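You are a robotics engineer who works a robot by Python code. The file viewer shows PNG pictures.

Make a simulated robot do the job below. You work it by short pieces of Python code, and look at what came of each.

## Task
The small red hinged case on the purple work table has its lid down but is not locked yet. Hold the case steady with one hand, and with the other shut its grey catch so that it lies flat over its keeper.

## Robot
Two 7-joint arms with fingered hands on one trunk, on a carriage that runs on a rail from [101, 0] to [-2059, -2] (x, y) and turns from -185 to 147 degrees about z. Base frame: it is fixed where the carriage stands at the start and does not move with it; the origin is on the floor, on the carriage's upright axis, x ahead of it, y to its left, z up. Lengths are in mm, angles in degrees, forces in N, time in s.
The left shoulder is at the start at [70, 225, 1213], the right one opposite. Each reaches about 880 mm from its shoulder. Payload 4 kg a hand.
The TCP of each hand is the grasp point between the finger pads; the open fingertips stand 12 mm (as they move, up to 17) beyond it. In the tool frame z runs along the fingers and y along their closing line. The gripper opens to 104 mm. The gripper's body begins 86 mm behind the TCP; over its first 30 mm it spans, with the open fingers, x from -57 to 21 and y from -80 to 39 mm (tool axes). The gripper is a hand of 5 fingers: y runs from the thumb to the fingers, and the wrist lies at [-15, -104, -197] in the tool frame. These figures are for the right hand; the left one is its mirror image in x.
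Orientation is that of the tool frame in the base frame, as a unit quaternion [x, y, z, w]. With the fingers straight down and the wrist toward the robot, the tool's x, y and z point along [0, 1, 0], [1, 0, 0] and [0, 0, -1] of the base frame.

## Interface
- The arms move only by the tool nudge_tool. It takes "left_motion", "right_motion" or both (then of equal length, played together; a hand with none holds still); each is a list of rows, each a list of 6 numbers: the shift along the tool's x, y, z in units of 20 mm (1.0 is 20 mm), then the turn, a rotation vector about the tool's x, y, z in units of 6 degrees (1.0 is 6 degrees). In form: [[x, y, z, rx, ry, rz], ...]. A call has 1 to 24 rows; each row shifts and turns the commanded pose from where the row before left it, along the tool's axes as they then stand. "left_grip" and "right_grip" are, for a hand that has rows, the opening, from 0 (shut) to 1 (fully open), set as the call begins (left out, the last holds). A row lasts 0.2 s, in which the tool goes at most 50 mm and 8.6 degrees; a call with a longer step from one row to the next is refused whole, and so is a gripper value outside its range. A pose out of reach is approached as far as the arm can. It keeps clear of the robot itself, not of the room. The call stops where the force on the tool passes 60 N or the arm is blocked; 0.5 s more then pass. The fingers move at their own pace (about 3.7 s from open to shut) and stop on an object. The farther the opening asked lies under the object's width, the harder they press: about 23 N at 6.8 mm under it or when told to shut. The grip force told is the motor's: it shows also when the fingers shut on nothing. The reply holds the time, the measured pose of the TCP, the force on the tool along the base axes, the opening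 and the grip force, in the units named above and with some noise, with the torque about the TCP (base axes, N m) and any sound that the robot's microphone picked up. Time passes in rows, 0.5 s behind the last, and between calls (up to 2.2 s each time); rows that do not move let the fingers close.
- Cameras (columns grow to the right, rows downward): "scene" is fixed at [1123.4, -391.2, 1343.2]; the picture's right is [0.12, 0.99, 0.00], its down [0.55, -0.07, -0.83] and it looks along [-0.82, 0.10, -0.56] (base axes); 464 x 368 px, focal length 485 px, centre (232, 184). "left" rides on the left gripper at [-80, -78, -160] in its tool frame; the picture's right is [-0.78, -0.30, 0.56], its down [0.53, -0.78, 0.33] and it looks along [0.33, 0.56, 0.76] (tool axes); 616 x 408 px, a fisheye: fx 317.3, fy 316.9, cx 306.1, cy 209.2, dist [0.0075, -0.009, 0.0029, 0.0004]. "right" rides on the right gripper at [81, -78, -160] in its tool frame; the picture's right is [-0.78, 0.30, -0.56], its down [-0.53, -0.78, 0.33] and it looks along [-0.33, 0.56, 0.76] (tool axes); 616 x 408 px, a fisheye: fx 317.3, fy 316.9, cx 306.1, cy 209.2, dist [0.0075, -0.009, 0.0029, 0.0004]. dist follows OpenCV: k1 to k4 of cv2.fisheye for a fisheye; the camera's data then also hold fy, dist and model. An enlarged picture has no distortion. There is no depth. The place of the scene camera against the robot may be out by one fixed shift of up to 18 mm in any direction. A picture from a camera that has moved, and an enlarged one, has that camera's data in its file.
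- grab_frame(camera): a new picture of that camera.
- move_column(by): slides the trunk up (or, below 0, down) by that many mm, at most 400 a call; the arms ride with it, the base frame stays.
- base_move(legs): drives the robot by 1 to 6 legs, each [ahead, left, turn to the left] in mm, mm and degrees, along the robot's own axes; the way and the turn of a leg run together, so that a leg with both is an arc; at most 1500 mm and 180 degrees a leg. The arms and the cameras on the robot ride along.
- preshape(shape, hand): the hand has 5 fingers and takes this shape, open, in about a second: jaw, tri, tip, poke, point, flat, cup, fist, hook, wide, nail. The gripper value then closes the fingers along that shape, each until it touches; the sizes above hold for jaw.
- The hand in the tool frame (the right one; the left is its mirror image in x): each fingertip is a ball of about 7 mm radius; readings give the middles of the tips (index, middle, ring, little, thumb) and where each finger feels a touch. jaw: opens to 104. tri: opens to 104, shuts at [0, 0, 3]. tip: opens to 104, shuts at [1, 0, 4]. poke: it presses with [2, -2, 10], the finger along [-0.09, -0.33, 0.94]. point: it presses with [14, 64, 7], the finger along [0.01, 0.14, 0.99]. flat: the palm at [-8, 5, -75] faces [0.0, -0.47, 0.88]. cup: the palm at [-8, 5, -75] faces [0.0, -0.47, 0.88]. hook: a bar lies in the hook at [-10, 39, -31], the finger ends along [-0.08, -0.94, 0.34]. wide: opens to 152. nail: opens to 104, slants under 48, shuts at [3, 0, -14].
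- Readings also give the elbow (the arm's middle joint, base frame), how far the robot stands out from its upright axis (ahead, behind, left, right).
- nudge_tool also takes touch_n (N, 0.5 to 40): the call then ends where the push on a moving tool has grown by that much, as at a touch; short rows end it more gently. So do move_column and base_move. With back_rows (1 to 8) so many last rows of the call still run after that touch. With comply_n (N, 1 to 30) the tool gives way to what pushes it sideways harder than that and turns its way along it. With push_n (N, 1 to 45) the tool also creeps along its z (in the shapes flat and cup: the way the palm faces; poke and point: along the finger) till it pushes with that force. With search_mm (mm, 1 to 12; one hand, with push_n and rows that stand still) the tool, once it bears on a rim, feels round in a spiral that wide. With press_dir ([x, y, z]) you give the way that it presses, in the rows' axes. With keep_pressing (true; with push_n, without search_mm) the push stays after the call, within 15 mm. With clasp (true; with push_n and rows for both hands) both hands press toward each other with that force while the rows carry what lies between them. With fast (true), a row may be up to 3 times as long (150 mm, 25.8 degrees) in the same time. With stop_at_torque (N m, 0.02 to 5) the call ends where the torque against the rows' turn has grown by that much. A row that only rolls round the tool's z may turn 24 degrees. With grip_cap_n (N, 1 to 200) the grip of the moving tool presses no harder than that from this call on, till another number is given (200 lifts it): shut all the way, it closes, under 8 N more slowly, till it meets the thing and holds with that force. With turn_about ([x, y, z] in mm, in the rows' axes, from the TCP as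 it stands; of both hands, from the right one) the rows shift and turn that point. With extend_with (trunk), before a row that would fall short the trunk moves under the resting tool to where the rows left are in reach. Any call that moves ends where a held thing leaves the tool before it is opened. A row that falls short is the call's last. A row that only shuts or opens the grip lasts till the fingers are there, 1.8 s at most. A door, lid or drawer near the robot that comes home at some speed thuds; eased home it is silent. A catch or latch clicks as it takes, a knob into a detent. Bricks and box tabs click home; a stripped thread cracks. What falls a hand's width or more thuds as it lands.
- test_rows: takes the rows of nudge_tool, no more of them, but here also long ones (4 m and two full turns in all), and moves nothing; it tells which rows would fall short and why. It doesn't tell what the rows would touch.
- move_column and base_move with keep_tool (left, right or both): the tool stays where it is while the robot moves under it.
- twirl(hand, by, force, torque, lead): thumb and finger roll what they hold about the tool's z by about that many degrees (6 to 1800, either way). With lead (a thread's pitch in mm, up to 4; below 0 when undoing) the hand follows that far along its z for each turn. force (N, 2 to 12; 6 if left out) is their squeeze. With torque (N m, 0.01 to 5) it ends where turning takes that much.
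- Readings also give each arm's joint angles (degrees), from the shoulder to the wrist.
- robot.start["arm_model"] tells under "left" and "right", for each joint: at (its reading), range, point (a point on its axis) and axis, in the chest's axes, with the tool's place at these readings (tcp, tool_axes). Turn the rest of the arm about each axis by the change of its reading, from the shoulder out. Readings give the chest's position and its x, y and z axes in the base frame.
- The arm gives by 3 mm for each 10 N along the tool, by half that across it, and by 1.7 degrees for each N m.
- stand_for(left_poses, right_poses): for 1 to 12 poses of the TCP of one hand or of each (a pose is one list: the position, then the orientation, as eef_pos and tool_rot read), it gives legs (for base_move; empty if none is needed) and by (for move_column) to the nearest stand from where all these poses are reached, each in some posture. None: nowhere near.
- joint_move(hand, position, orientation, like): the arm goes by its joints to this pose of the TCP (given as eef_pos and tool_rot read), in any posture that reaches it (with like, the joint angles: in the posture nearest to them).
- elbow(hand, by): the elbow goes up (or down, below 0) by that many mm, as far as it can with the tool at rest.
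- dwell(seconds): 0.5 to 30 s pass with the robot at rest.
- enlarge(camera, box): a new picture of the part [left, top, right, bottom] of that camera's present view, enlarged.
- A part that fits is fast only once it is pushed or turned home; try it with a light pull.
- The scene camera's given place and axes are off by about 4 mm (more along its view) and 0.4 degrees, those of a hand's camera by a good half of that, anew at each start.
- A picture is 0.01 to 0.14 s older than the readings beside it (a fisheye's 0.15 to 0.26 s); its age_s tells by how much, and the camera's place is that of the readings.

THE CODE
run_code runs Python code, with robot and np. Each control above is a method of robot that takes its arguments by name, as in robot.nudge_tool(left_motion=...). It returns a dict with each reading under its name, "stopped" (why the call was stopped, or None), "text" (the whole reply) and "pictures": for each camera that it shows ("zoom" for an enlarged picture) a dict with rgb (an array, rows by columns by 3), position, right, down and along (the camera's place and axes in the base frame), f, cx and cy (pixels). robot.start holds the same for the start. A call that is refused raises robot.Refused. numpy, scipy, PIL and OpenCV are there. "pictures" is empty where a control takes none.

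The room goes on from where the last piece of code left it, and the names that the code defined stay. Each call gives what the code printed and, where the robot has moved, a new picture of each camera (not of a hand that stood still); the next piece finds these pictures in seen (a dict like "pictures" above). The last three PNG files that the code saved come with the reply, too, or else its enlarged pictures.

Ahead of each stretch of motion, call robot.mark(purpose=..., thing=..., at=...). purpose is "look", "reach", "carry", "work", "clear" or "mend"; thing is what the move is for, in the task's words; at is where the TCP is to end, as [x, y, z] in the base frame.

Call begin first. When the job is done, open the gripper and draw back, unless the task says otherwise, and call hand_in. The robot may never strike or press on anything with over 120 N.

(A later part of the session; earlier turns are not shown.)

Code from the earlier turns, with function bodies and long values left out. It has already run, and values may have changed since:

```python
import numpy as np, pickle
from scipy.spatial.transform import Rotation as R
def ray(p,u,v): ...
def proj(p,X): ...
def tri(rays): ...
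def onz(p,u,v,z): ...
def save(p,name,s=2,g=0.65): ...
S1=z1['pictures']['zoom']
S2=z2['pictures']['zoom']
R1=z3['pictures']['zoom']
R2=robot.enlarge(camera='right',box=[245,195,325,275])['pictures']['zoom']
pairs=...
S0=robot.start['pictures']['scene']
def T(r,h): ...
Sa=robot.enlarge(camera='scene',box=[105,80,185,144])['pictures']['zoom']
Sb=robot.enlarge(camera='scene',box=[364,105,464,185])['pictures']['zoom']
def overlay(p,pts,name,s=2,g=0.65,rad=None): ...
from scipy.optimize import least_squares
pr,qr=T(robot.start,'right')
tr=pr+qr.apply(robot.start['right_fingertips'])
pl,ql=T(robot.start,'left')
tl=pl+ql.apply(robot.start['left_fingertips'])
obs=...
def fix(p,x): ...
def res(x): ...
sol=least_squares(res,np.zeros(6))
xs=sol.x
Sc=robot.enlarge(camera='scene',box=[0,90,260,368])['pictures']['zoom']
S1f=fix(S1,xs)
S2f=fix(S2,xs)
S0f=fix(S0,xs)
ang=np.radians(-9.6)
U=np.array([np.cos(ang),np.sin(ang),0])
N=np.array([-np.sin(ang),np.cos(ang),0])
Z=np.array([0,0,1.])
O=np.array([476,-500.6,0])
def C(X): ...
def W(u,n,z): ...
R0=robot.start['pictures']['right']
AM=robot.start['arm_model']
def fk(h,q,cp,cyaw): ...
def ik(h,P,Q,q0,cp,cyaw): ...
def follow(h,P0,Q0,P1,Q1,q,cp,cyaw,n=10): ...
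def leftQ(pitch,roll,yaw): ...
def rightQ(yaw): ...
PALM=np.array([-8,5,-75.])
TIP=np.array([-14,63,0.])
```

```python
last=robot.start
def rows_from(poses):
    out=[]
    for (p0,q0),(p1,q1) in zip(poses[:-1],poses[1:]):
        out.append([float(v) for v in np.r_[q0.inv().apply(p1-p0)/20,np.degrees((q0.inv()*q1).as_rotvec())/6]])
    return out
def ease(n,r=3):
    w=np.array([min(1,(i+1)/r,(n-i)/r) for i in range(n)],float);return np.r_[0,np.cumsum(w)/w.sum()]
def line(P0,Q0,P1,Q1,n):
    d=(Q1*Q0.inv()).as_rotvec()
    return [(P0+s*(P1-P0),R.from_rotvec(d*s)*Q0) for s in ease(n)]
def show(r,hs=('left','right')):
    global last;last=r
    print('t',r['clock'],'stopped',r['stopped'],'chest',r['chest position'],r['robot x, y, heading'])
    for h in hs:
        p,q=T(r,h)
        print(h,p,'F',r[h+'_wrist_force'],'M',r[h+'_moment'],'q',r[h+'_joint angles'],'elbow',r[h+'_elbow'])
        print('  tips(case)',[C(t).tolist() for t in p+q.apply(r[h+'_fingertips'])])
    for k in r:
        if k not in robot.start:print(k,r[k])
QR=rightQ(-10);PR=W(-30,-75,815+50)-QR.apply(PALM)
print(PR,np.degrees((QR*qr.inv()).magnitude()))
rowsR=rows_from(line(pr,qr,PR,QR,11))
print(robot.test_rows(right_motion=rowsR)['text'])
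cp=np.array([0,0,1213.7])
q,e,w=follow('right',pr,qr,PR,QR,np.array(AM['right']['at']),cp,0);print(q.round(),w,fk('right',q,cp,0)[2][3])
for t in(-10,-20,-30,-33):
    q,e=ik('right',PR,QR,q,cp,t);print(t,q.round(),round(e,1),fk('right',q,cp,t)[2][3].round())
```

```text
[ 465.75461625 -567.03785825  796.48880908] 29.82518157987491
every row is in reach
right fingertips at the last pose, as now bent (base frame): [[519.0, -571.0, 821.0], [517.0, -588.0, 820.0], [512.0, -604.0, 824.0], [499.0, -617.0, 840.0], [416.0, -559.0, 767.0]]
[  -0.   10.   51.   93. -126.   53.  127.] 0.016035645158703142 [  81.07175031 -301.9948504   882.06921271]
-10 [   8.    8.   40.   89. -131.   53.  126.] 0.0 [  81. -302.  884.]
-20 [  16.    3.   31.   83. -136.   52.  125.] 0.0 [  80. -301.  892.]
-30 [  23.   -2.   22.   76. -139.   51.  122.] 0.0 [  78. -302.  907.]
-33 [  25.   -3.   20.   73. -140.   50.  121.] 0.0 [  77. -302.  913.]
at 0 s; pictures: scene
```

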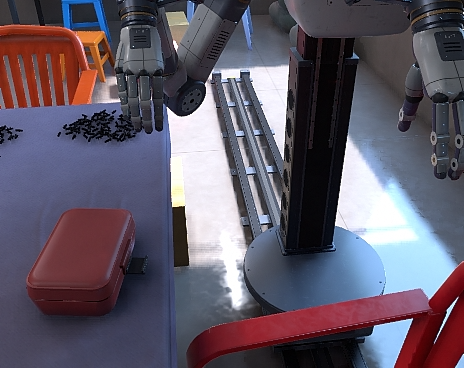

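```python
robot.mark(purpose='reach',thing='red hinged case',at=[float(v) for v in PR-50*Z])
r=robot.preshape(shape='flat',hand='right');print(r['text'])
p,q=T(r,'right')
print([C(t).tolist() for t in PR+QR.apply(r['right_fingertips'])])
last=r
```

```text
clock: 0.9
left_eef_pos: [617.9, -90.1, 1049.5]
left_tool_rot: [0.707, 0.707, 0.0, -0.001]
left_wrist_force: [0.3, 0.7, -0.1]
left_moment: [0.01, -0.03, -0.04]
left_gripper_width: 103.8
left_finger_force: 0.1
left_shape: jaw
left_fingertips: [[-6.2, 58.8, 3.0], [11.3, 59.4, 3.8], [28.3, 60.4, -0.8], [43.1, 57.4, -19.1], [-0.3, -58.8, 2.1]]
left_joint angles: [98.6, 3.5, -95.9, 78.3, -116.8, 77.7, -100.8]
left_elbow: [408.1, 226.6, 1263.6]
right_eef_pos: [338.7, -434.8, 989.9]
right_tool_rot: [0.707, 0.708, 0.0, 0.0]
right_wrist_force: [0.0, 1.9, 0.4]
right_moment: [0.01, 0.01, 0.01]
right_gripper_width: 0.0
right_finger_force: 0.1
right_shape: flat
right_fingertips: [[10.7, 92.8, -19.9], [-10.8, 104.4, -18.2], [-32.2, 95.1, -21.0], [-53.6, 72.2, -31.3], [48.0, 51.4, -43.8]]
right_joint angles: [-1.8, 26.7, 49.1, 136.9, -129.6, 114.2, 171.6]
right_elbow: [77.4, -393.1, 915.9]
trunk travel left (down, up): [-708.0, 232.0]
robot x, y, heading: [-2.4, -1.6, -0.1]
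stands out: [694.0, 2280.0, 289.0, 497.0]
chest position: [-1.5, -0.2, 1213.7]
chest axes: [[1.0, 0.0, 0.0], [0.0, 1.0, 0.0], [0.0, 0.0, 1.0]]
[[73.5, -57.0, 857.8], [84.4, -78.6, 861.7], [74.7, -99.9, 859.8], [49.5, -121.2, 858.1], [26.0, -19.4, 859.3]]
at 1 s; pictures: scene, right
```

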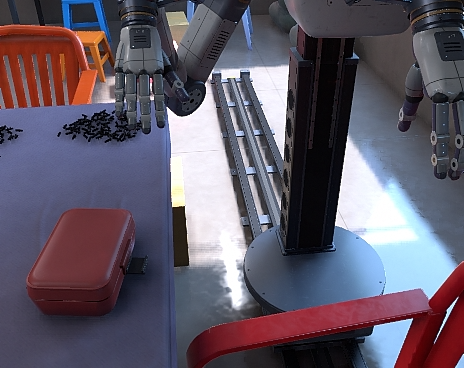

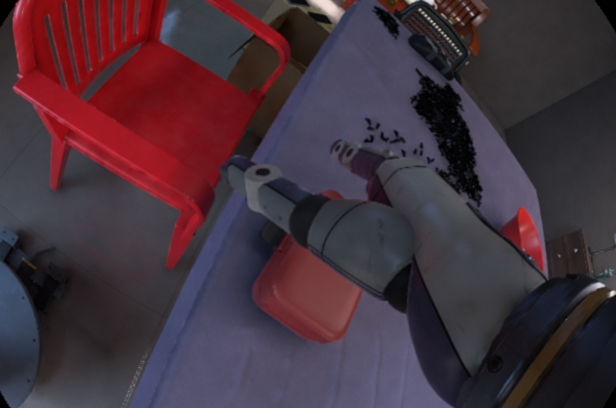

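```python
r=robot.grab_frame(camera='right');print(r['text'])
if 'right_fingertips' in r: print([C(t).tolist() for t in PR+QR.apply(r['right_fingertips'])])
z=robot.enlarge(camera='scene',box=[80,0,220,145])['pictures']['zoom'];save(z,'a.png',2)
```

```text
taken
at 1 s; pictures: a.png
```

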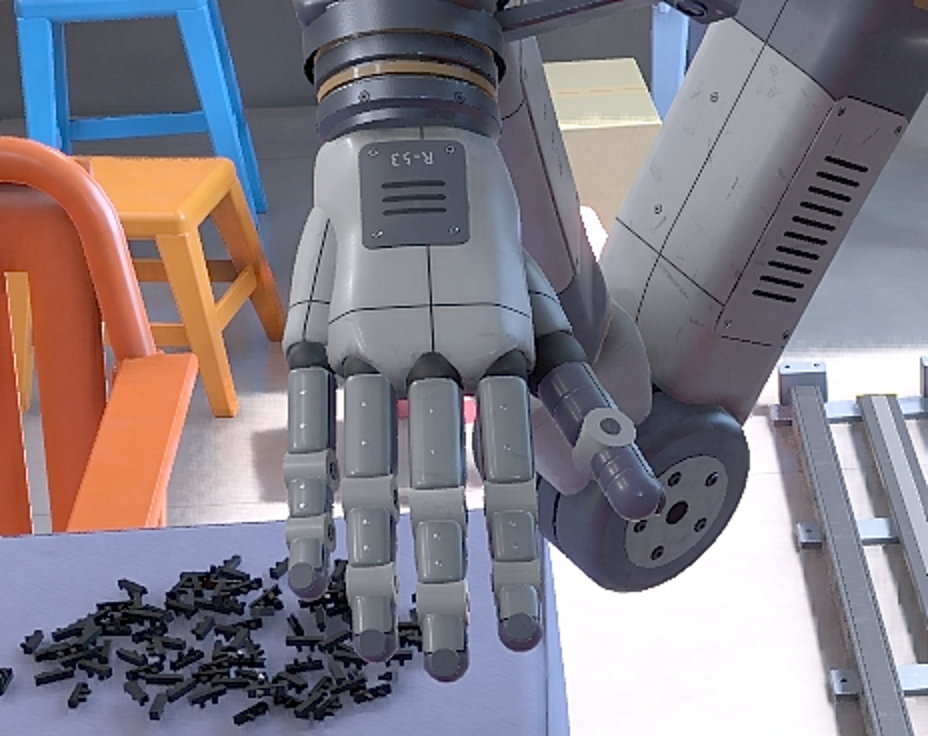

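```python
PR=W(-35,-80,862)-QR.apply(PALM)
robot.mark(purpose='reach',thing='red hinged case',at=[float(v) for v in PR-35*Z])
p,q=T(last,'right')
r=robot.nudge_tool(right_motion=rows_from(line(p,q,PR,QR,11)));show(r)
RA=robot.grab_frame(camera='right')['pictures']['right']
uv=proj(RA,W(0,10,770))[0];print(uv)
RAz=robot.enlarge(camera='right',box=[int(uv[0]-80),int(uv[1]-70),int(uv[0]+80),int(uv[1]+70)])['pictures']['zoom']
model=np.array([[500.5,-475.9,768.3],[500.1,-479.2,768.3],[461.6,-469.3,768.3],[461,-472.6,768.2],[495.3,-503.8,769.2],[456.7,-497.5,768.7],[509,-508.6,792.6],[443.3,-497.5,793]])
overlay(RAz,model,'a.png',1.6)
```

```text
t 3.6 stopped None chest [-1.5, -0.2, 1214.0] [-2.4, -1.6, -0.1]
left [ 617.9  -90.1 1049.5] F [1.0, 0.5, -0.4] M [-0.03, 0.02, -0.01] q [98.5, 3.5, -95.9, 78.3, -116.9, 77.7, -100.8] elbow [408.1, 226.6, 1263.6]
  tips(case) [[130.5, 432.1, 1046.4], [128.1, 449.5, 1045.6], [126.3, 466.4, 1050.3], [120.9, 480.5, 1068.6], [13.5, 418.3, 1047.5]]
right [ 461.6 -571.5  792.3] F [-0.5, 0.1, 0.2] M [0.02, 0.0, -0.04] q [-2.9, 12.7, 49.5, 91.8, -123.1, 50.6, 128.4] elbow [65.0, -315.8, 883.3]
  tips(case) [[69.6, -62.1, 854.0], [81.9, -83.9, 859.3], [72.4, -105.2, 858.9], [45.4, -127.7, 856.8], [26.0, -31.4, 861.3]]
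right joints allow a turn about the tool's z of [40.0, -270.0]
[166.70343071 219.07840981]
at 4 s; pictures: scene, right, a.png
```

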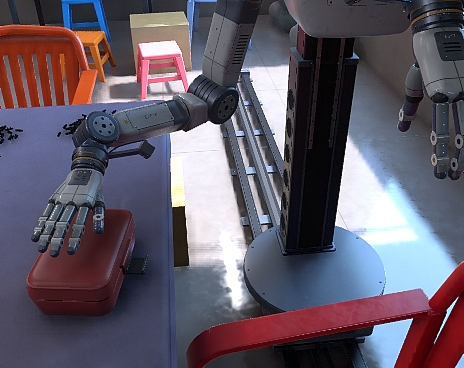

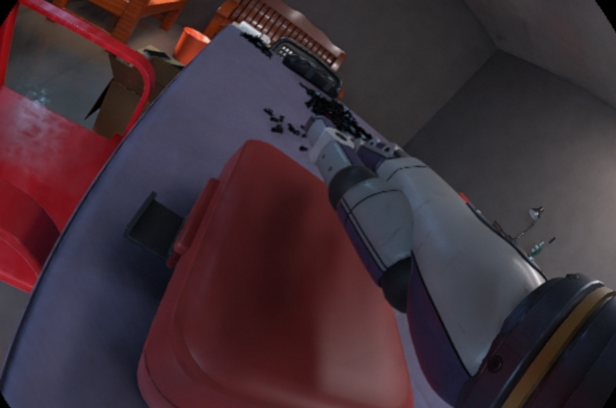

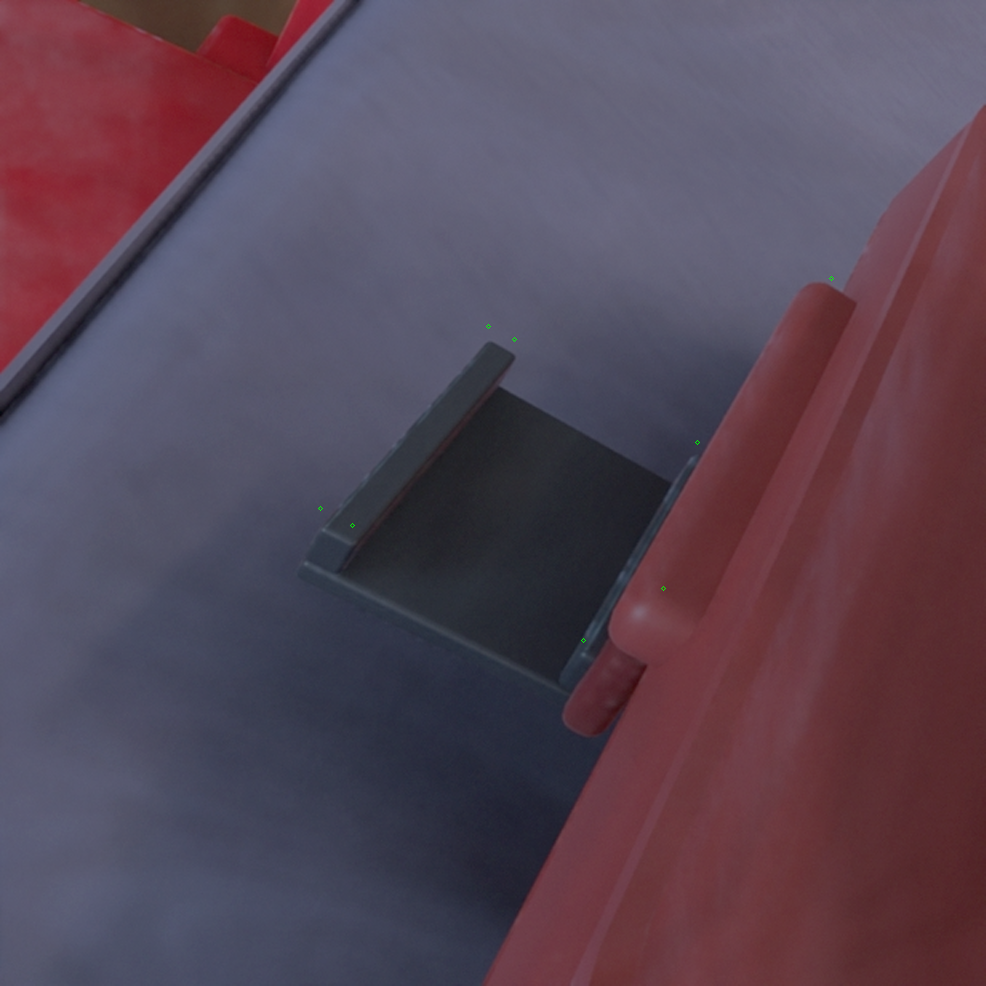

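```python
third={'hook+x out':(490,341),'hook+x in':(515,354),'hook-x out':(323,529),'hook-x in':(353,543),'plate+x@hook':(498,387)}
for k,c in third.items():
    a,b=pairs[k]
    X,e=tri([ray(S2f,a[0]/2,a[1]/2),ray(R2,b[0]/1.5,b[1]/1.5),ray(RAz,c[0]/1.6,c[1]/1.6)])
    print(k,C(X),np.round(e,1))
QL=leftQ(10,0,0)
robot.mark(purpose='reach',thing='grey catch',at=[float(v) for v in W(0,22,748)-QL.apply(TIP)])
r=robot.base_move(legs=[[0,0,-32]],keep_tool='right');show(r)
r=robot.preshape(shape='point',hand='left');show(r,['left']);print(r['left_fingertips'])
```

```text
hook+x out [ 19.7  28.  767.5] [1.7 1.5 0.9]
hook+x in [ 19.8  24.7 767.5] [1.4 1.3 0.8]
hook-x out [-19.9  27.9 767.4] [1.6 1.4 1. ]
hook-x in [-19.9  24.7 767.4] [1.2 1.1 0.8]
plate+x@hook [ 19.2  24.  762.3] [2.  2.  0.8]
t 8.8 stopped None chest [-1.4, -0.1, 1214.0] [-1.9, 3.1, -32.0]
left [ 477.3 -403.5 1047.7] F [0.3, 0.3, 0.2] M [0.0, -0.01, 0.01] q [98.5, 3.5, -95.9, 78.3, -116.9, 77.7, -100.8] elbow [464.7, -23.1, 1262.0]
  tips(case) [[37.2, 68.0, 1044.6], [44.3, 83.9, 1043.9], [51.7, 99.3, 1048.5], [54.5, 114.1, 1066.9], [-69.4, 117.9, 1045.6]]
right [ 462.4 -570.9  794.2] F [-0.7, 0.0, -0.3] M [-0.02, -0.01, -0.01] q [23.0, 0.4, 17.2, 73.3, -137.1, 48.1, 123.6] elbow [66.4, -313.2, 911.7]
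  tips(case) [[71.1, -60.7, 856.8], [82.5, -82.6, 861.4], [73.0, -103.9, 861.1], [46.2, -126.5, 859.1], [26.4, -30.2, 863.0]]
t 10.4 stopped None chest [-1.6, -0.2, 1214.0] [-1.9, 3.1, -32.0]
left [ 477.2 -403.5 1047.8] F [-0.3, 0.5, 0.7] M [0.01, 0.02, -0.01] q [98.5, 3.5, -95.9, 78.3, -116.9, 77.7, -100.7] elbow [464.7, -23.1, 1262.0]
  tips(case) [[41.8, 57.1, 1049.9], [-18.6, 108.4, 1100.2], [-14.6, 122.5, 1107.9], [-11.4, 134.6, 1109.2], [9.3, 66.5, 1074.5]]
[[-14.4, 67.3, -2.2], [10.3, -8.1, -52.4], [24.9, -9.7, -60.0], [37.3, -11.3, -61.3], [-18.0, 33.6, -26.8]]
at 10 s; pictures: scene, left
```

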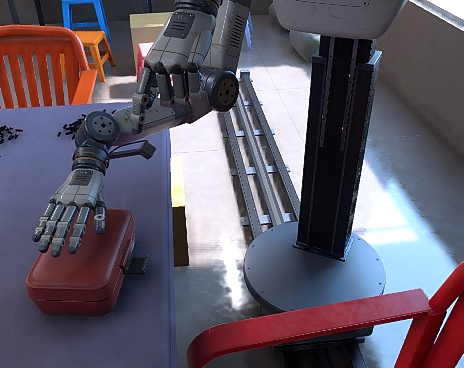

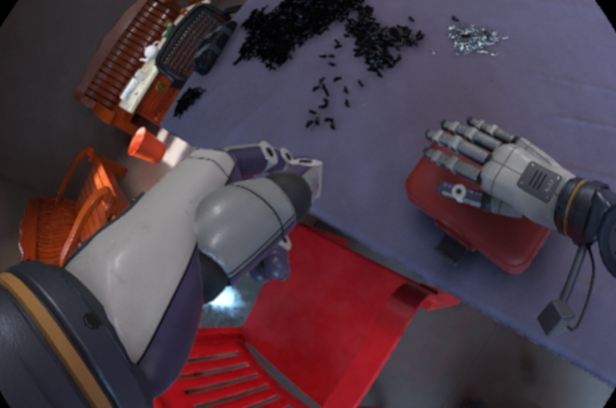

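```python
LB=robot.grab_frame(camera='left')['pictures']['left'];SB=fix(robot.grab_frame(camera='scene')['pictures']['scene'],xs)
RB=robot.grab_frame(camera='right')['pictures']['right']
X,e=tri([ray(LB,555,317),ray(SB,148,149)]);print('right cam housing',C(X),e,'optical',C(RB['position']))
def zoom(cam,X,w,h=None):
    p=robot.grab_frame(camera=cam)['pictures'][cam]
    if cam=='scene':p=fix(p,xs)
    uv=proj(p,X)[0];h=h or w;H,Wd=p['rgb'].shape[:2]
    z=robot.enlarge(camera=cam,box=[max(0,int(uv[0]-w)),max(0,int(uv[1]-h)),min(Wd,int(uv[0]+w)),min(H,int(uv[1]+h))])['pictures']['zoom']
    return fix(z,xs) if cam=='scene' else z
Xb=onz(LB,325,100,735);print(Xb)
La=zoom('left',Xb,45);Ra=zoom('right',Xb,35);Lc=zoom('left',W(0,10,765),45)
save(La,'a.png',1.5);save(Ra,'b.png',1.5)
model=np.array([W(u,n,z) for u in(-19.8,19.8) for n,z in[(28,767.4),(24.7,767.4),(0,768)]])
overlay(Lc,model,'c.png',1.5)
```

```text
right cam housing [-157.2   16.2  907. ] [2.104831767590186, 2.1048317675904724] optical [-143.9   11.4  898.4]
[ 889.47467606 -677.18014865  735.        ]
at 10 s; pictures: a.png, b.png, c.png
```

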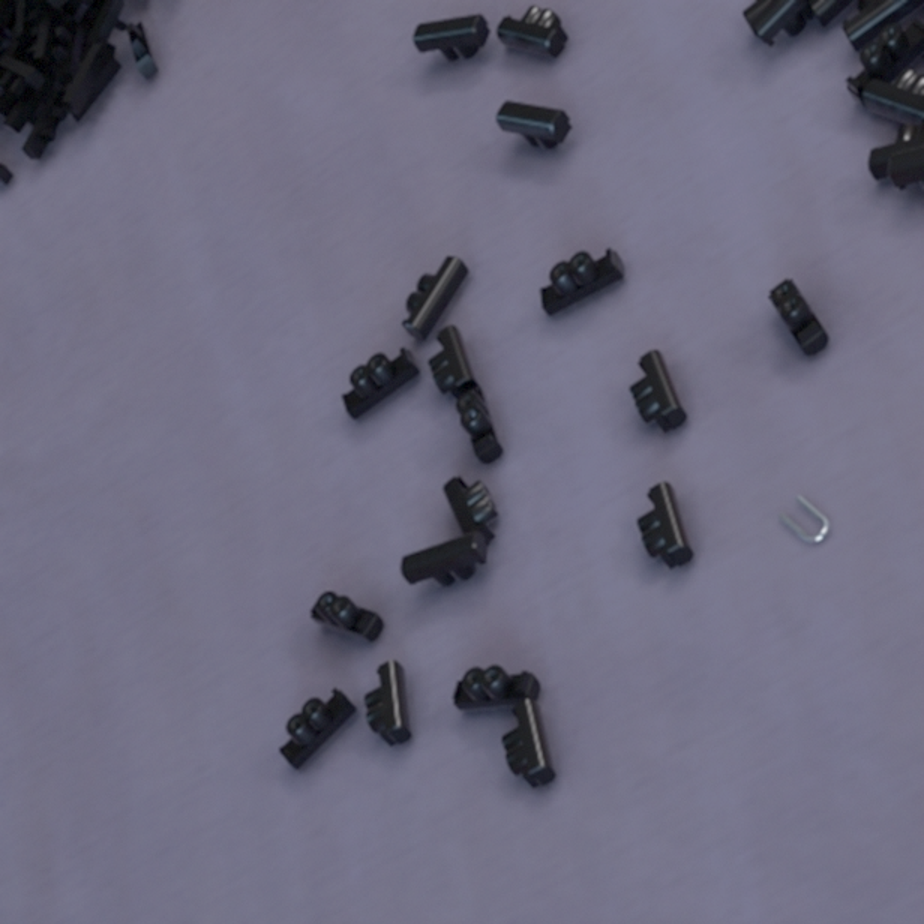

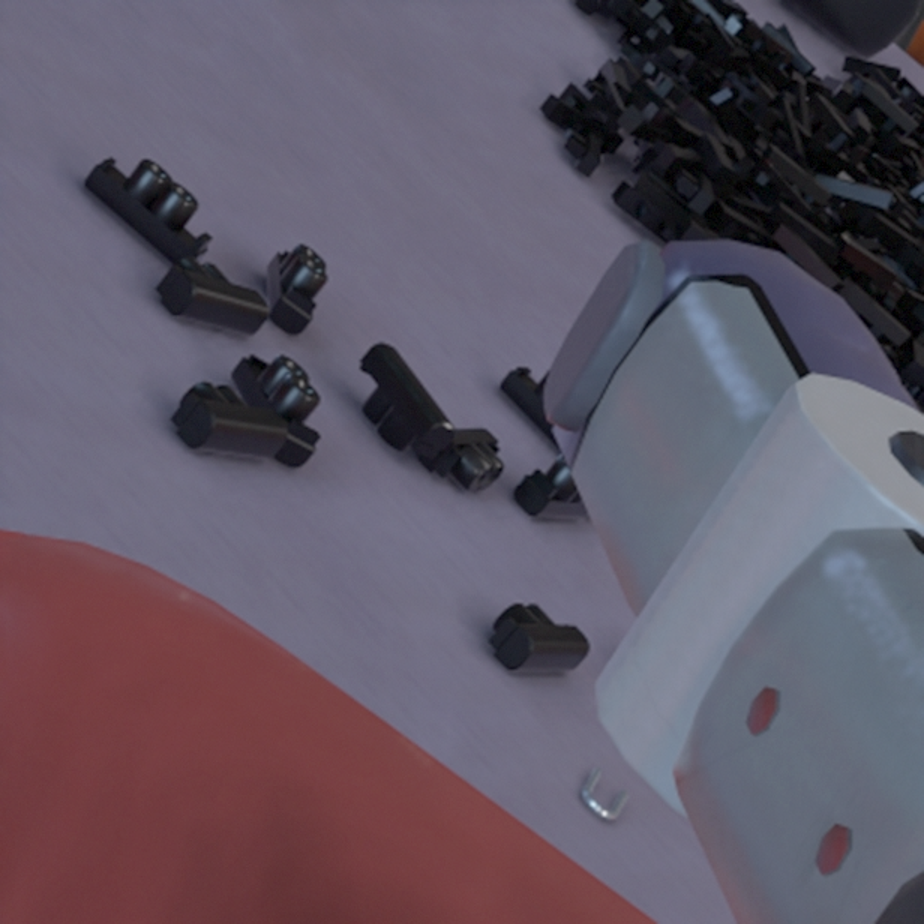

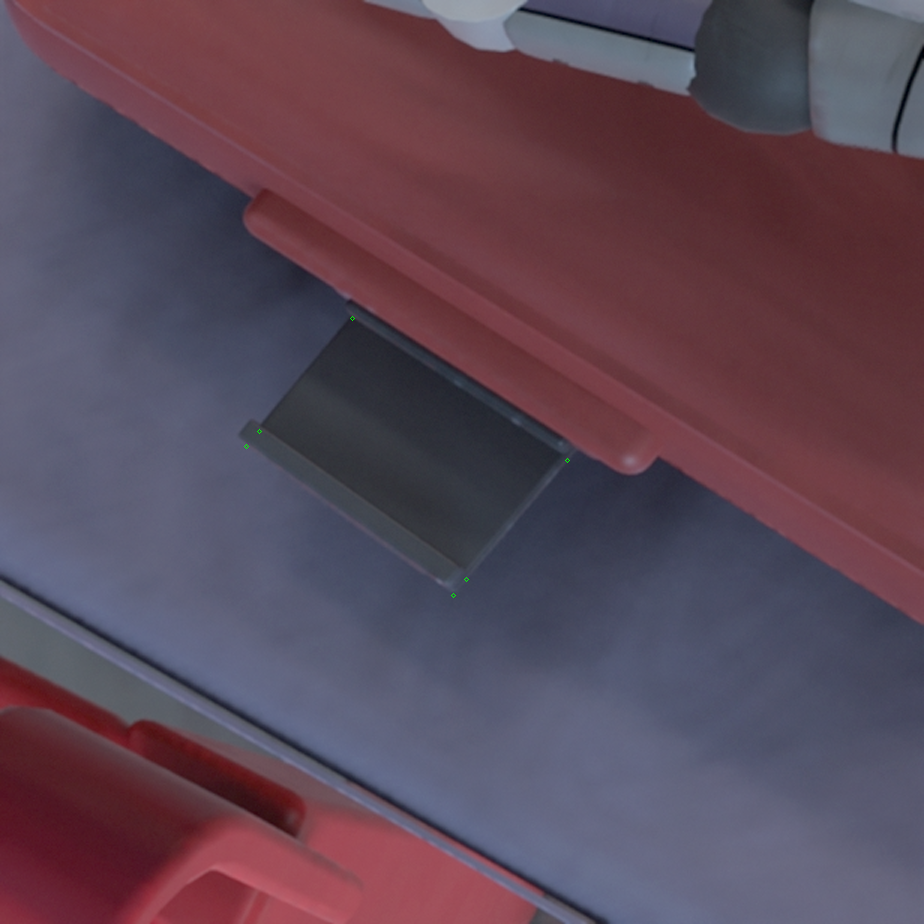

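```python
print('staple',tri([ray(La,823/1.5,534/1.5),ray(Ra,595/1.5,808/1.5)]))
print('piece',tri([ray(La,682/1.5,558/1.5),ray(Ra,511/1.5,648/1.5)]))
fourth={'hook+x out':(240,434),'hook+x in':(253,420),'hook-x out':(443,582),'hook-x in':(456,567)}
for k,d in fourth.items():
    a,b=pairs[k];c=third[k]
    X,e=tri([ray(S2f,a[0]/2,a[1]/2),ray(R2,b[0]/1.5,b[1]/1.5),ray(RAz,c[0]/1.6,c[1]/1.6),ray(Lc,d[0]/1.5,d[1]/1.5)])
    print(k,C(X),np.round(e,1))
TIP=np.array([-14,65,-1.])
p,q=T(last,'left')
PL=W(0,58,756)-QL.apply(TIP)
print(np.degrees((QL*q.inv()).magnitude()))
posesL=line(p,q,PL,QL,20)
rowsL=rows_from(posesL)
print(robot.test_rows(left_motion=rowsL)['text'])
qq=np.array(last['left_joint angles'])
for P,Q in posesL[::2]:
    qq,e=ik('left',P,Q,qq,cp,-32);pts=fk('left',qq,cp,-32)[2]
    print(qq.round(),round(e,1),'tip',C(P+Q.apply(TIP)),'cam',C(P+Q.apply([-85,-88,-172])),'little',C(P+Q.apply([58,0,-80])),'wr',C(pts[5]))
```

```text
staple (array([ 775.37263558, -682.61579257,  739.01563464]), [0.8311695445975084, 0.831169544597478])
piece (array([ 806.15186015, -668.86410074,  741.90284112]), [0.6444137073757611, 0.6444137073757481])
hook+x out [ 20.5  27.8 767.5] [2.2 1.  1.3 1.6]
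hook+x in [ 20.5  24.5 767.5] [1.8 0.8 1.1 1.4]
hook-x out [-19.   27.8 767.4] [2.  0.9 1.5 1.6]
hook-x in [-19.   24.6 767.4] [1.6 0.6 1.3 1.6]
129.5196544671364
every row is in reach
left fingertips at the last pose, as now bent (base frame): [[486.0, -443.0, 755.0], [468.0, -403.0, 838.0], [455.0, -393.0, 841.0], [443.0, -391.0, 842.0], [493.0, -425.0, 793.0]]
[  98.    4.  -96.   78. -117.   78. -101.] 0.0 tip [  39.9   58.4 1048.7] cam [-128.7   50.1 1219.6] little [   6.9  149.4 1128. ] wr [-106.1  148.8 1245.1]
[  96.    4.  -95.   77. -116.   78.  -96.] 0.0 tip [  43.    60.6 1033.6] cam [-111.5   46.8 1217.1] little [   7.8  152.5 1110.8] wr [ -96.1  148.4 1236.2]
[  92.    4.  -93.   74. -114.   76.  -88.] 0.0 tip [  47.3   65.2 1002.1] cam [ -75.3   46.3 1207.8] little [   6.9  157.9 1075.7] wr [ -76.2  150.5 1215.5]
[  88.    5.  -91.   72. -112.   74.  -79.] 0.0 tip [ 48.8  69.6 969.2] cam [ -38.8   53.6 1192.2] little [   2.7  161.9 1039.9] wr [ -57.6  156.3 1191. ]
[  83.    6.  -88.   70. -111.   71.  -70.] 0.0 tip [ 47.4  73.2 935.3] cam [  -4.3   67.7 1169.8] little [  -4.6  163.8 1004.2] wr [ -41.5  165.1 1162.7]
[  78.    7.  -86.   69. -110.   67.  -62.] 0.0 tip [ 43.1  75.5 901. ] cam [  26.1   87.6 1140.3] little [-14.5 163.1 969.1] wr [ -28.8  175.9 1130.8]
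[  73.    9.  -83.   67. -109.   63.  -53.] 0.0 tip [ 36.4  75.8 866.8] cam [  50.5  111.5 1103.9] little [-26.4 159.6 935.3] wr [ -20.4  187.8 1095.5]
[  68.    9.  -81.   66. -108.   57.  -45.] 0.0 tip [ 27.5  73.8 833.4] cam [  67.4  137.7 1061.5] little [-39.4 153.1 903.3] wr [ -16.7  199.6 1057.7]
[  62.    9.  -79.   65. -108.   51.  -37.] 0.0 tip [ 17.1  69.4 801.2] cam [  75.7  164.1 1014. ] little [-52.9 143.6 873.6] wr [ -18.   210.2 1018. ]
[  57.    9.  -76.   63. -108.   44.  -29.] 0.0 tip [  5.8  62.4 770.6] cam [ 74.8 188.8 962.8] little [-65.9 131.5 846.4] wr [-24.2 218.7 977.3]
[  54.    8.  -74.   62. -108.   40.  -26.] 0.0 tip [ -0.  58. 756.] cam [ 71.  199.8 936.4] little [-72.  124.5 833.7] wr [-29.  221.8 957. ]
at 10 s; pictures: scene
```

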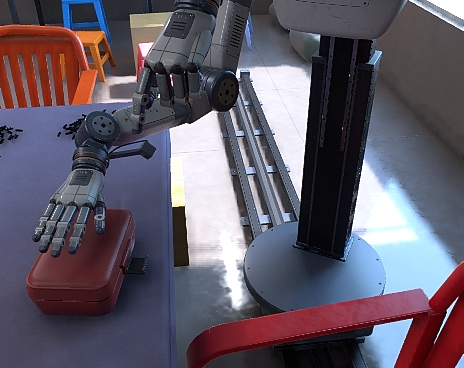

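```python
p,q=T(last,'right')
PR2=PR-20*Z
rowsR=rows_from(line(p,q,PR2,QR,20))
robot.mark(purpose='reach',thing='grey catch',at=[float(v) for v in PL])
r=robot.nudge_tool(left_motion=rowsL,right_motion=rowsR);show(r)
if r['stopped'] is None:
    robot.mark(purpose='work',thing='red hinged case',at=[float(v) for v in PR-37*Z])
    r=robot.nudge_tool(right_motion=[[0]*6]*6,push_n=22,keep_pressing=True);show(r);print(r['text'])
Rz=zoom('right',W(0,25,760),100);Sz=zoom('scene',W(0,20,770),45,36);Lz=zoom('left',W(0,20,765),70)
tipL=lambda r:T(r,'left')[0]+T(r,'left')[1].apply(r['left_fingertips'][0])
overlay(Rz,np.vstack([model,tipL(last)]),'a.png',1.5);overlay(Sz,np.vstack([model,tipL(last)]),'b.png',2);overlay(Lz,np.vstack([model,tipL(last)]),'c.png',1.5)
```

```text
t 14.8 stopped None chest [-1.5, -0.3, 1213.8] [-1.9, 3.1, -32.0]
left [ 470.4 -453.4  820.7] F [-0.4, 0.1, 0.4] M [0.01, 0.06, 0.0] q [54.4, 8.3, -74.8, 61.6, -107.9, 40.5, -25.8] elbow [429.1, 34.9, 1019.8]
  tips(case) [[1.4, 56.4, 758.0], [-23.3, 101.5, 837.8], [-38.7, 105.6, 841.5], [-50.3, 109.7, 842.5], [3.8, 77.4, 794.5]]
right [ 461.7 -570.8  773.3] F [0.0, 0.0, 0.0] M [0.0, -0.02, 0.01] q [21.0, 12.8, -1.0, 70.0, -126.3, 35.8, 133.1] elbow [14.7, -361.8, 910.2]
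  tips(case) [[69.9, -60.9, 836.0], [81.9, -82.7, 840.4], [72.3, -104.0, 840.1], [47.1, -126.8, 841.9], [25.9, -30.2, 842.0]]
left joints allow a turn about the tool's z of [40.0, -50.0]
right joints allow a turn about the tool's z of [30.0, -90.0]
t 16.6 stopped None chest [-1.4, 2.8, 1213.9] [-1.9, 3.1, -31.9]
left [ 469.2 -452.6  823.2] F [0.3, 0.2, 0.0] M [-0.01, -0.01, 0.0] q [54.3, 8.4, -74.6, 61.5, -107.5, 40.6, -26.1] elbow [429.1, 34.9, 1019.8]
  tips(case) [[-0.2, 56.9, 760.4], [-24.6, 102.1, 840.2], [-40.1, 106.2, 843.9], [-51.7, 110.3, 844.9], [2.3, 78.0, 796.9]]
right [ 461.8 -569.4  753.7] F [-2.8, 3.8, 17.3] M [0.16, 0.28, 0.0] q [21.9, 12.6, -1.4, 64.4, -119.9, 33.3, 126.3] elbow [23.3, -367.0, 913.5]
  tips(case) [[70.5, -59.2, 823.6], [81.3, -81.7, 821.3], [71.9, -103.1, 820.7], [46.7, -126.1, 822.0], [25.0, -29.6, 823.2]]
left_mean force [-0.1, 0.06, 0.25]
right_mean force [-0.73, 0.65, 7.72]
right_still pressing with 22
right_touch [None, None, [-32.9, 95.5, -18.1], None, [21.2, -1.6, -69.5]]
right joints allow a turn about the tool's z of [30.0, -70.0]
clock: 16.6
left_eef_pos: [469.2, -452.6, 823.2]
left_tool_rot: [0.064, 0.763, -0.641, -0.055]
left_wrist_force: [0.3, 0.2, 0.0]
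left_mean force: [-0.1, 0.06, 0.25]
left_moment: [-0.01, -0.01, 0.0]
left_gripper_width: 0.1
left_finger_force: 0.1
left_shape: point
left_fingertips: [[-14.6, 63.7, 0.3], [10.0, -7.1, -58.0], [25.5, -10.0, -62.6], [37.1, -10.3, -66.8], [-17.0, 31.4, -26.8]]
left_joint angles: [54.3, 8.4, -74.6, 61.5, -107.5, 40.6, -26.1]
left_elbow: [429.1, 34.9, 1019.8]
right_eef_pos: [461.8, -569.4, 753.7]
right_tool_rot: [0.742, 0.623, 0.162, 0.185]
right_wrist_force: [-2.8, 3.8, 17.3]
right_mean force: [-0.73, 0.65, 7.72]
right_still pressing with: 22
right_moment: [0.16, 0.28, 0.0]
right_gripper_width: 96.0
right_finger_force: 0.0
right_shape: flat
right_fingertips: [[12.0, 97.4, -26.5], [-10.5, 106.0, -19.5], [-31.9, 97.6, -23.6], [-55.0, 76.3, -36.9], [41.4, 57.0, -47.7]]
right_touch: [-, -, [-32.9, 95.5, -18.1], -, [21.2, -1.6, -69.5]]
right_joint angles: [21.9, 12.6, -1.4, 64.4, -119.9, 33.3, 126.3]
right_elbow: [23.3, -367.0, 913.5]
right joints allow a turn about the tool's z of: [30.0, -70.0]
trunk travel left (down, up): [-709.0, 231.0]
robot x, y, heading: [-1.9, 3.1, -31.9]
stands out: [787.0, 2002.0, 333.0, 1312.0]
chest position: [-1.4, 2.8, 1213.9]
chest axes: [[0.8494, -0.5277, 0.0026], [0.5277, 0.8494, -0.001], [-0.0017, 0.0023, 1.0]]
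at 17 s; pictures: scene, right, left, a.png, b.png, c.png
```

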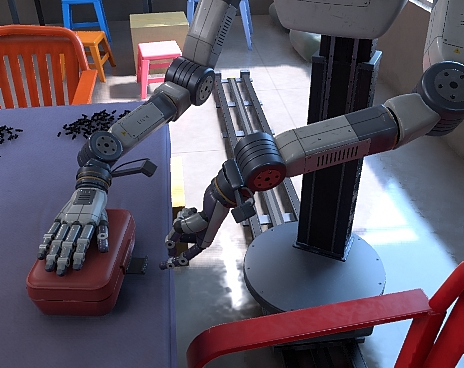

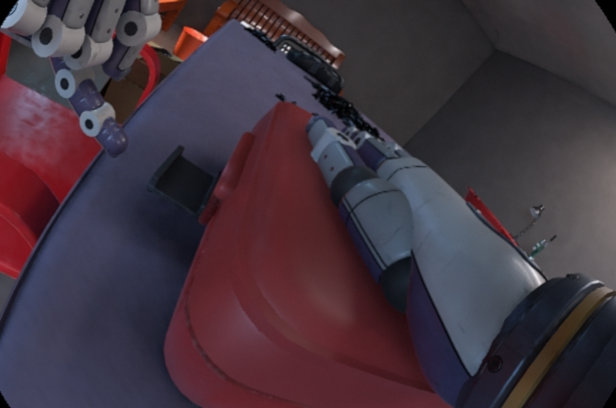

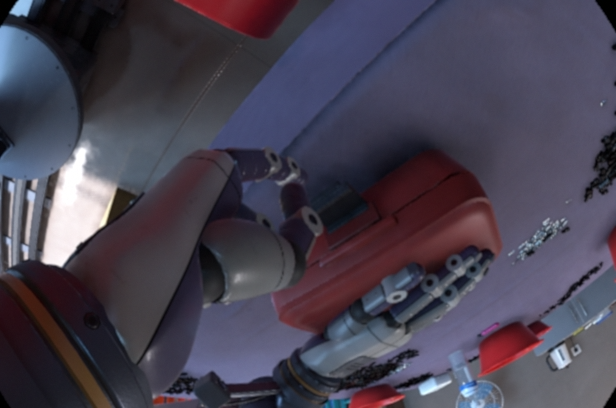

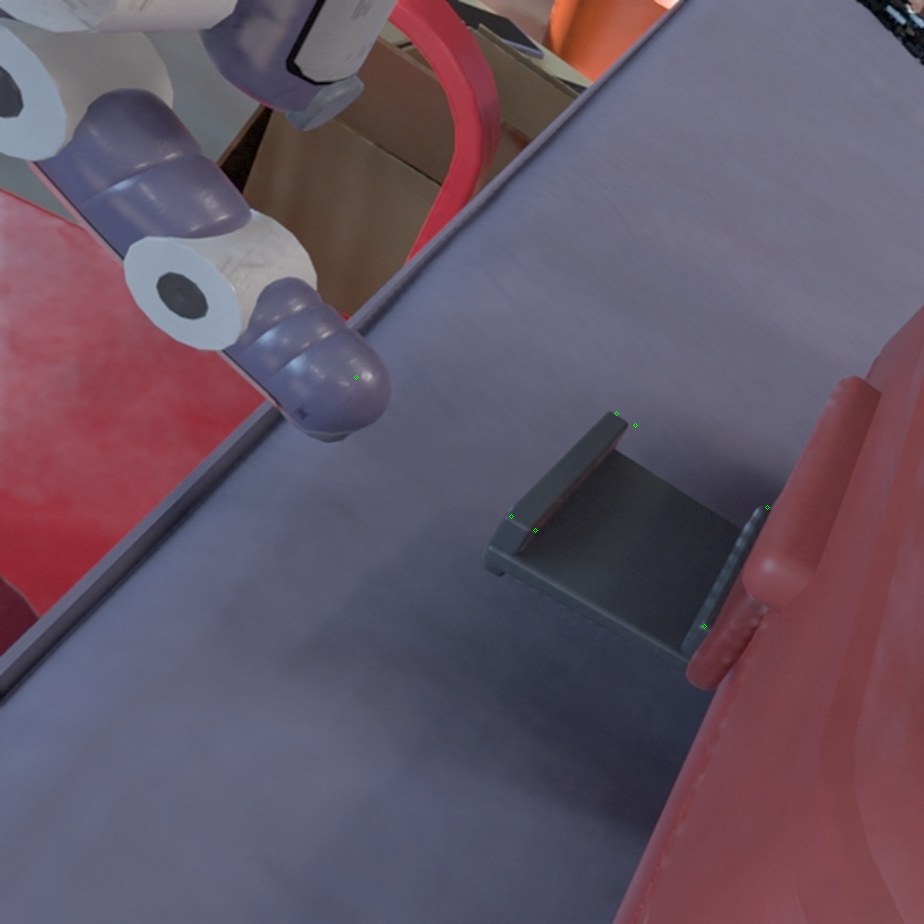

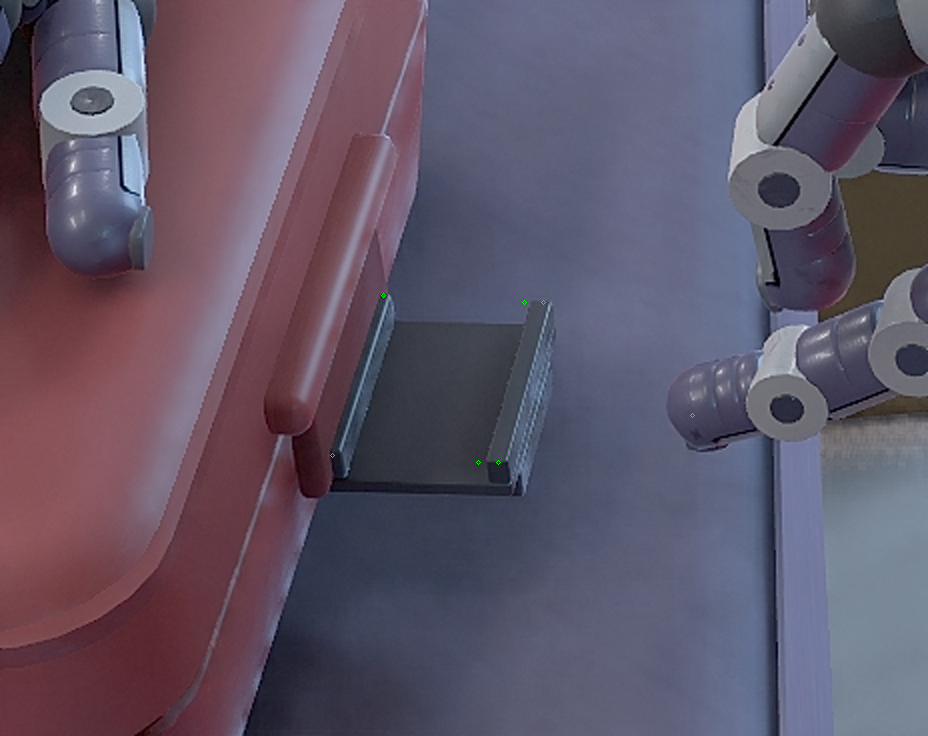

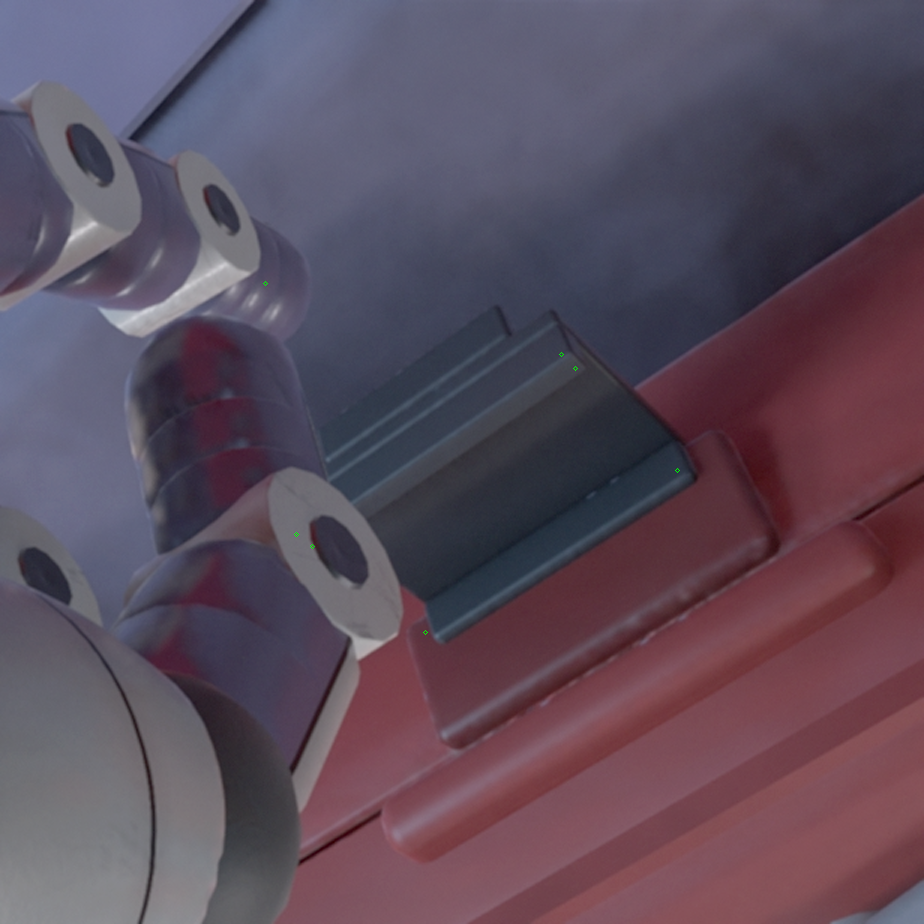

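```python
def t3(r=None,s=None,l=None):
    rs=[]
    if r:rs.append(ray(Rz,r[0]/1.5,r[1]/1.5))
    if s:rs.append(ray(Sz,s[0]/2,s[1]/2))
    if l:rs.append(ray(Lz,l[0]/1.5,l[1]/1.5))
    X,e=tri(rs);return C(X),np.round(e,1)
print('ball',t3((338,382),(707,406),(258,282)))
print('hook+u out',t3((611,411),(507,462),(569,355)))
print('hook-u out',t3((503,517),(550,301)))
print('lip +u bottom',t3(None,(525,494),(498,306)))
print('plate +u bottom tip',t3(None,(514,494),(552,310)))
print('plate -u bottom tip',t3((486,560),(553,333)))
print('rib top +u',t3((764,508),(340,452),(688,477)))
print('rib top -u',t3((698,626),(388,295),(440,640)))
print('plate root +u top',t3((741,530),(346,479),(672,443)))
print('keeper +u',t3((856,390),(288,412),(862,555)))
print('keeper -u',t3((778,578),(376,148),(414,828)))
def onn(p,u,v,n):
    o,d=ray(p,u,v);return C(o+d*(n-(o-O)@N)/(d@N))
for nm,uv in[('lip bottom',(498,306)),('plate bottom',(552,310)),('hook top',(569,355))]:print(nm,onn(Lz,uv[0]/1.5,uv[1]/1.5,29))
# table edge line from two views
for z in(734,738,742):
    print(z,[onz(Rz,a/1.5,b/1.5,z).round(1) for a,b in[(5,697),(688,3)]],[onz(Sz,a/2,b/2,z).round(1) for a,b in[(764,5),(779,730)]],[onz(Lz,a/1.5,b/1.5,z).round(1) for a,b in[(135,132),(260,3)]])
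```

```text
ball (array([ -1.7,  58.1, 760. ]), array([0.7, 1.2, 1.2]))
hook+u out (array([ 20.2,  28.9, 767.8]), array([0.7, 0.7, 1.1]))
hook-u out (array([-20.5,  28.9, 767.1]), array([0.1, 0.1]))
lip +u bottom (array([ 15.9,  30.4, 756.8]), array([0.3, 0.3]))
plate +u bottom tip (array([ 21.7,  30.3, 762.4]), array([0.3, 0.3]))
plate -u bottom tip (array([-20.5,  28.4, 759.6]), array([0.4, 0.4]))
rib top +u (array([1.980e+01, 4.000e-01, 7.686e+02]), array([0.9, 0.9, 1.4]))
rib top -u (array([-1.930e+01,  2.000e-01,  7.686e+02]), array([1.3, 0.7, 1.8]))
plate root +u top (array([ 19.9,   1. , 762.7]), array([1.2, 0.6, 1.7]))
keeper +u (array([ 34. ,  -1.7, 790.8]), array([1. , 0.5, 1.2]))
keeper -u (array([-32.4,  -2.7, 790.2]), array([1.2, 1.3, 1.9]))
lip bottom [ 15.3  29.  755.6]
plate bottom [ 21.2  29.  761.5]
hook top [ 20.9  29.  769.2]
734 [array([ 436.3, -434.9,  734. ]), array([1016.5, -430.5,  734. ])] [array([ 340.7, -432.4,  734. ]), array([ 534.6, -432.6,  734. ])] [array([ 480.5, -434.3,  734. ]), array([ 502.6, -434.9,  734. ])]
738 [array([ 433., -436.,  738.]), array([ 994.2, -431.7,  738. ])] [array([ 345.8, -432.1,  738. ]), array([ 538.4, -432.4,  738. ])] [array([ 482.4, -432. ,  738. ]), array([ 504. , -432.6,  738. ])]
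742 [array([ 429.7, -437. ,  742. ]), array([ 971.9, -432.9,  742. ])] [array([ 350.9, -431.9,  742. ]), array([ 542.2, -432.1,  742. ])] [array([ 484.3, -429.8,  742. ]), array([ 505.4, -430.3,  742. ])]
at 17 s; pictures: none, as the robot has not moved
```

```python
Ln=robot.grab_frame(camera='left')['pictures']['left'];drift=Ln['position']-Lz['position'];print('drift',drift)
p,q=T(last,'left');t0=tipL(last)+drift;print(C(t0))
way=[(53,757),(48,753.5),(43,750.5),(38,748.8),(33,748.3),(28.5,748.3),(25,749.5),(23,753),(22.5,758),(22.5,763),(22.3,768),(21.3,773),(19.7,777.5),(17.7,781),(16,783)]
poses=[(t0,q)]+[(W(0.5,n,z),q) for n,z in way]
robot.mark(purpose='work',thing='grey catch',at=[float(v) for v in p+W(0.5,10,786)-tipL(last)])
r=robot.nudge_tool(left_motion=rows_from(poses),touch_n=7);show(r)
def look():
    global Rz,Sz,Lz
    Rz=zoom('right',W(0,15,775),80);Sz=zoom('scene',W(0,15,780),40,32);Lz=zoom('left',W(0,10,775),65)
    save(Rz,'a.png',1.4);save(Sz,'b.png',2);save(Lz,'c.png',1.4)
look()
```

```text
drift [0. 0. 0.]
[-2.000e-01  5.690e+01  7.604e+02]
t 21.0 stopped None chest [-1.9, 3.2, 1213.9] [-1.9, 3.1, -32.0]
left [ 463.2 -492.6  844.5] F [0.0, 0.5, 0.6] M [0.03, 0.0, 0.02] q [57.7, 1.3, -74.0, 53.3, -105.8, 41.7, -27.5] elbow [421.8, -9.2, 1038.0]
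  tips(case) [[0.2, 16.8, 784.4], [-23.7, 61.8, 861.3], [-39.2, 65.9, 865.0], [-50.8, 70.0, 866.0], [3.2, 37.4, 818.1]]
right [ 463.1 -571.6  753.8] F [-1.0, 1.5, 19.6] M [0.43, 0.36, -0.08] q [22.2, 12.6, -1.4, 64.0, -120.1, 33.1, 126.5] elbow [24.5, -365.2, 912.4]
  tips(case) [[72.3, -61.7, 822.3], [83.4, -84.0, 823.4], [74.0, -106.9, 821.4], [48.1, -128.4, 822.0], [26.9, -31.8, 823.4]]
left_touch [[-13.8, 58.4, 5.8], None, None, None, None]
right_still pressing with 22
right_touch [None, None, [-33.0, 95.1, -18.9], None, [19.8, -1.4, -70.1]]
left joints allow a turn about the tool's z of [40.0, -40.0]
at 21 s; pictures: scene, right, left, a.png, b.png, c.png
```

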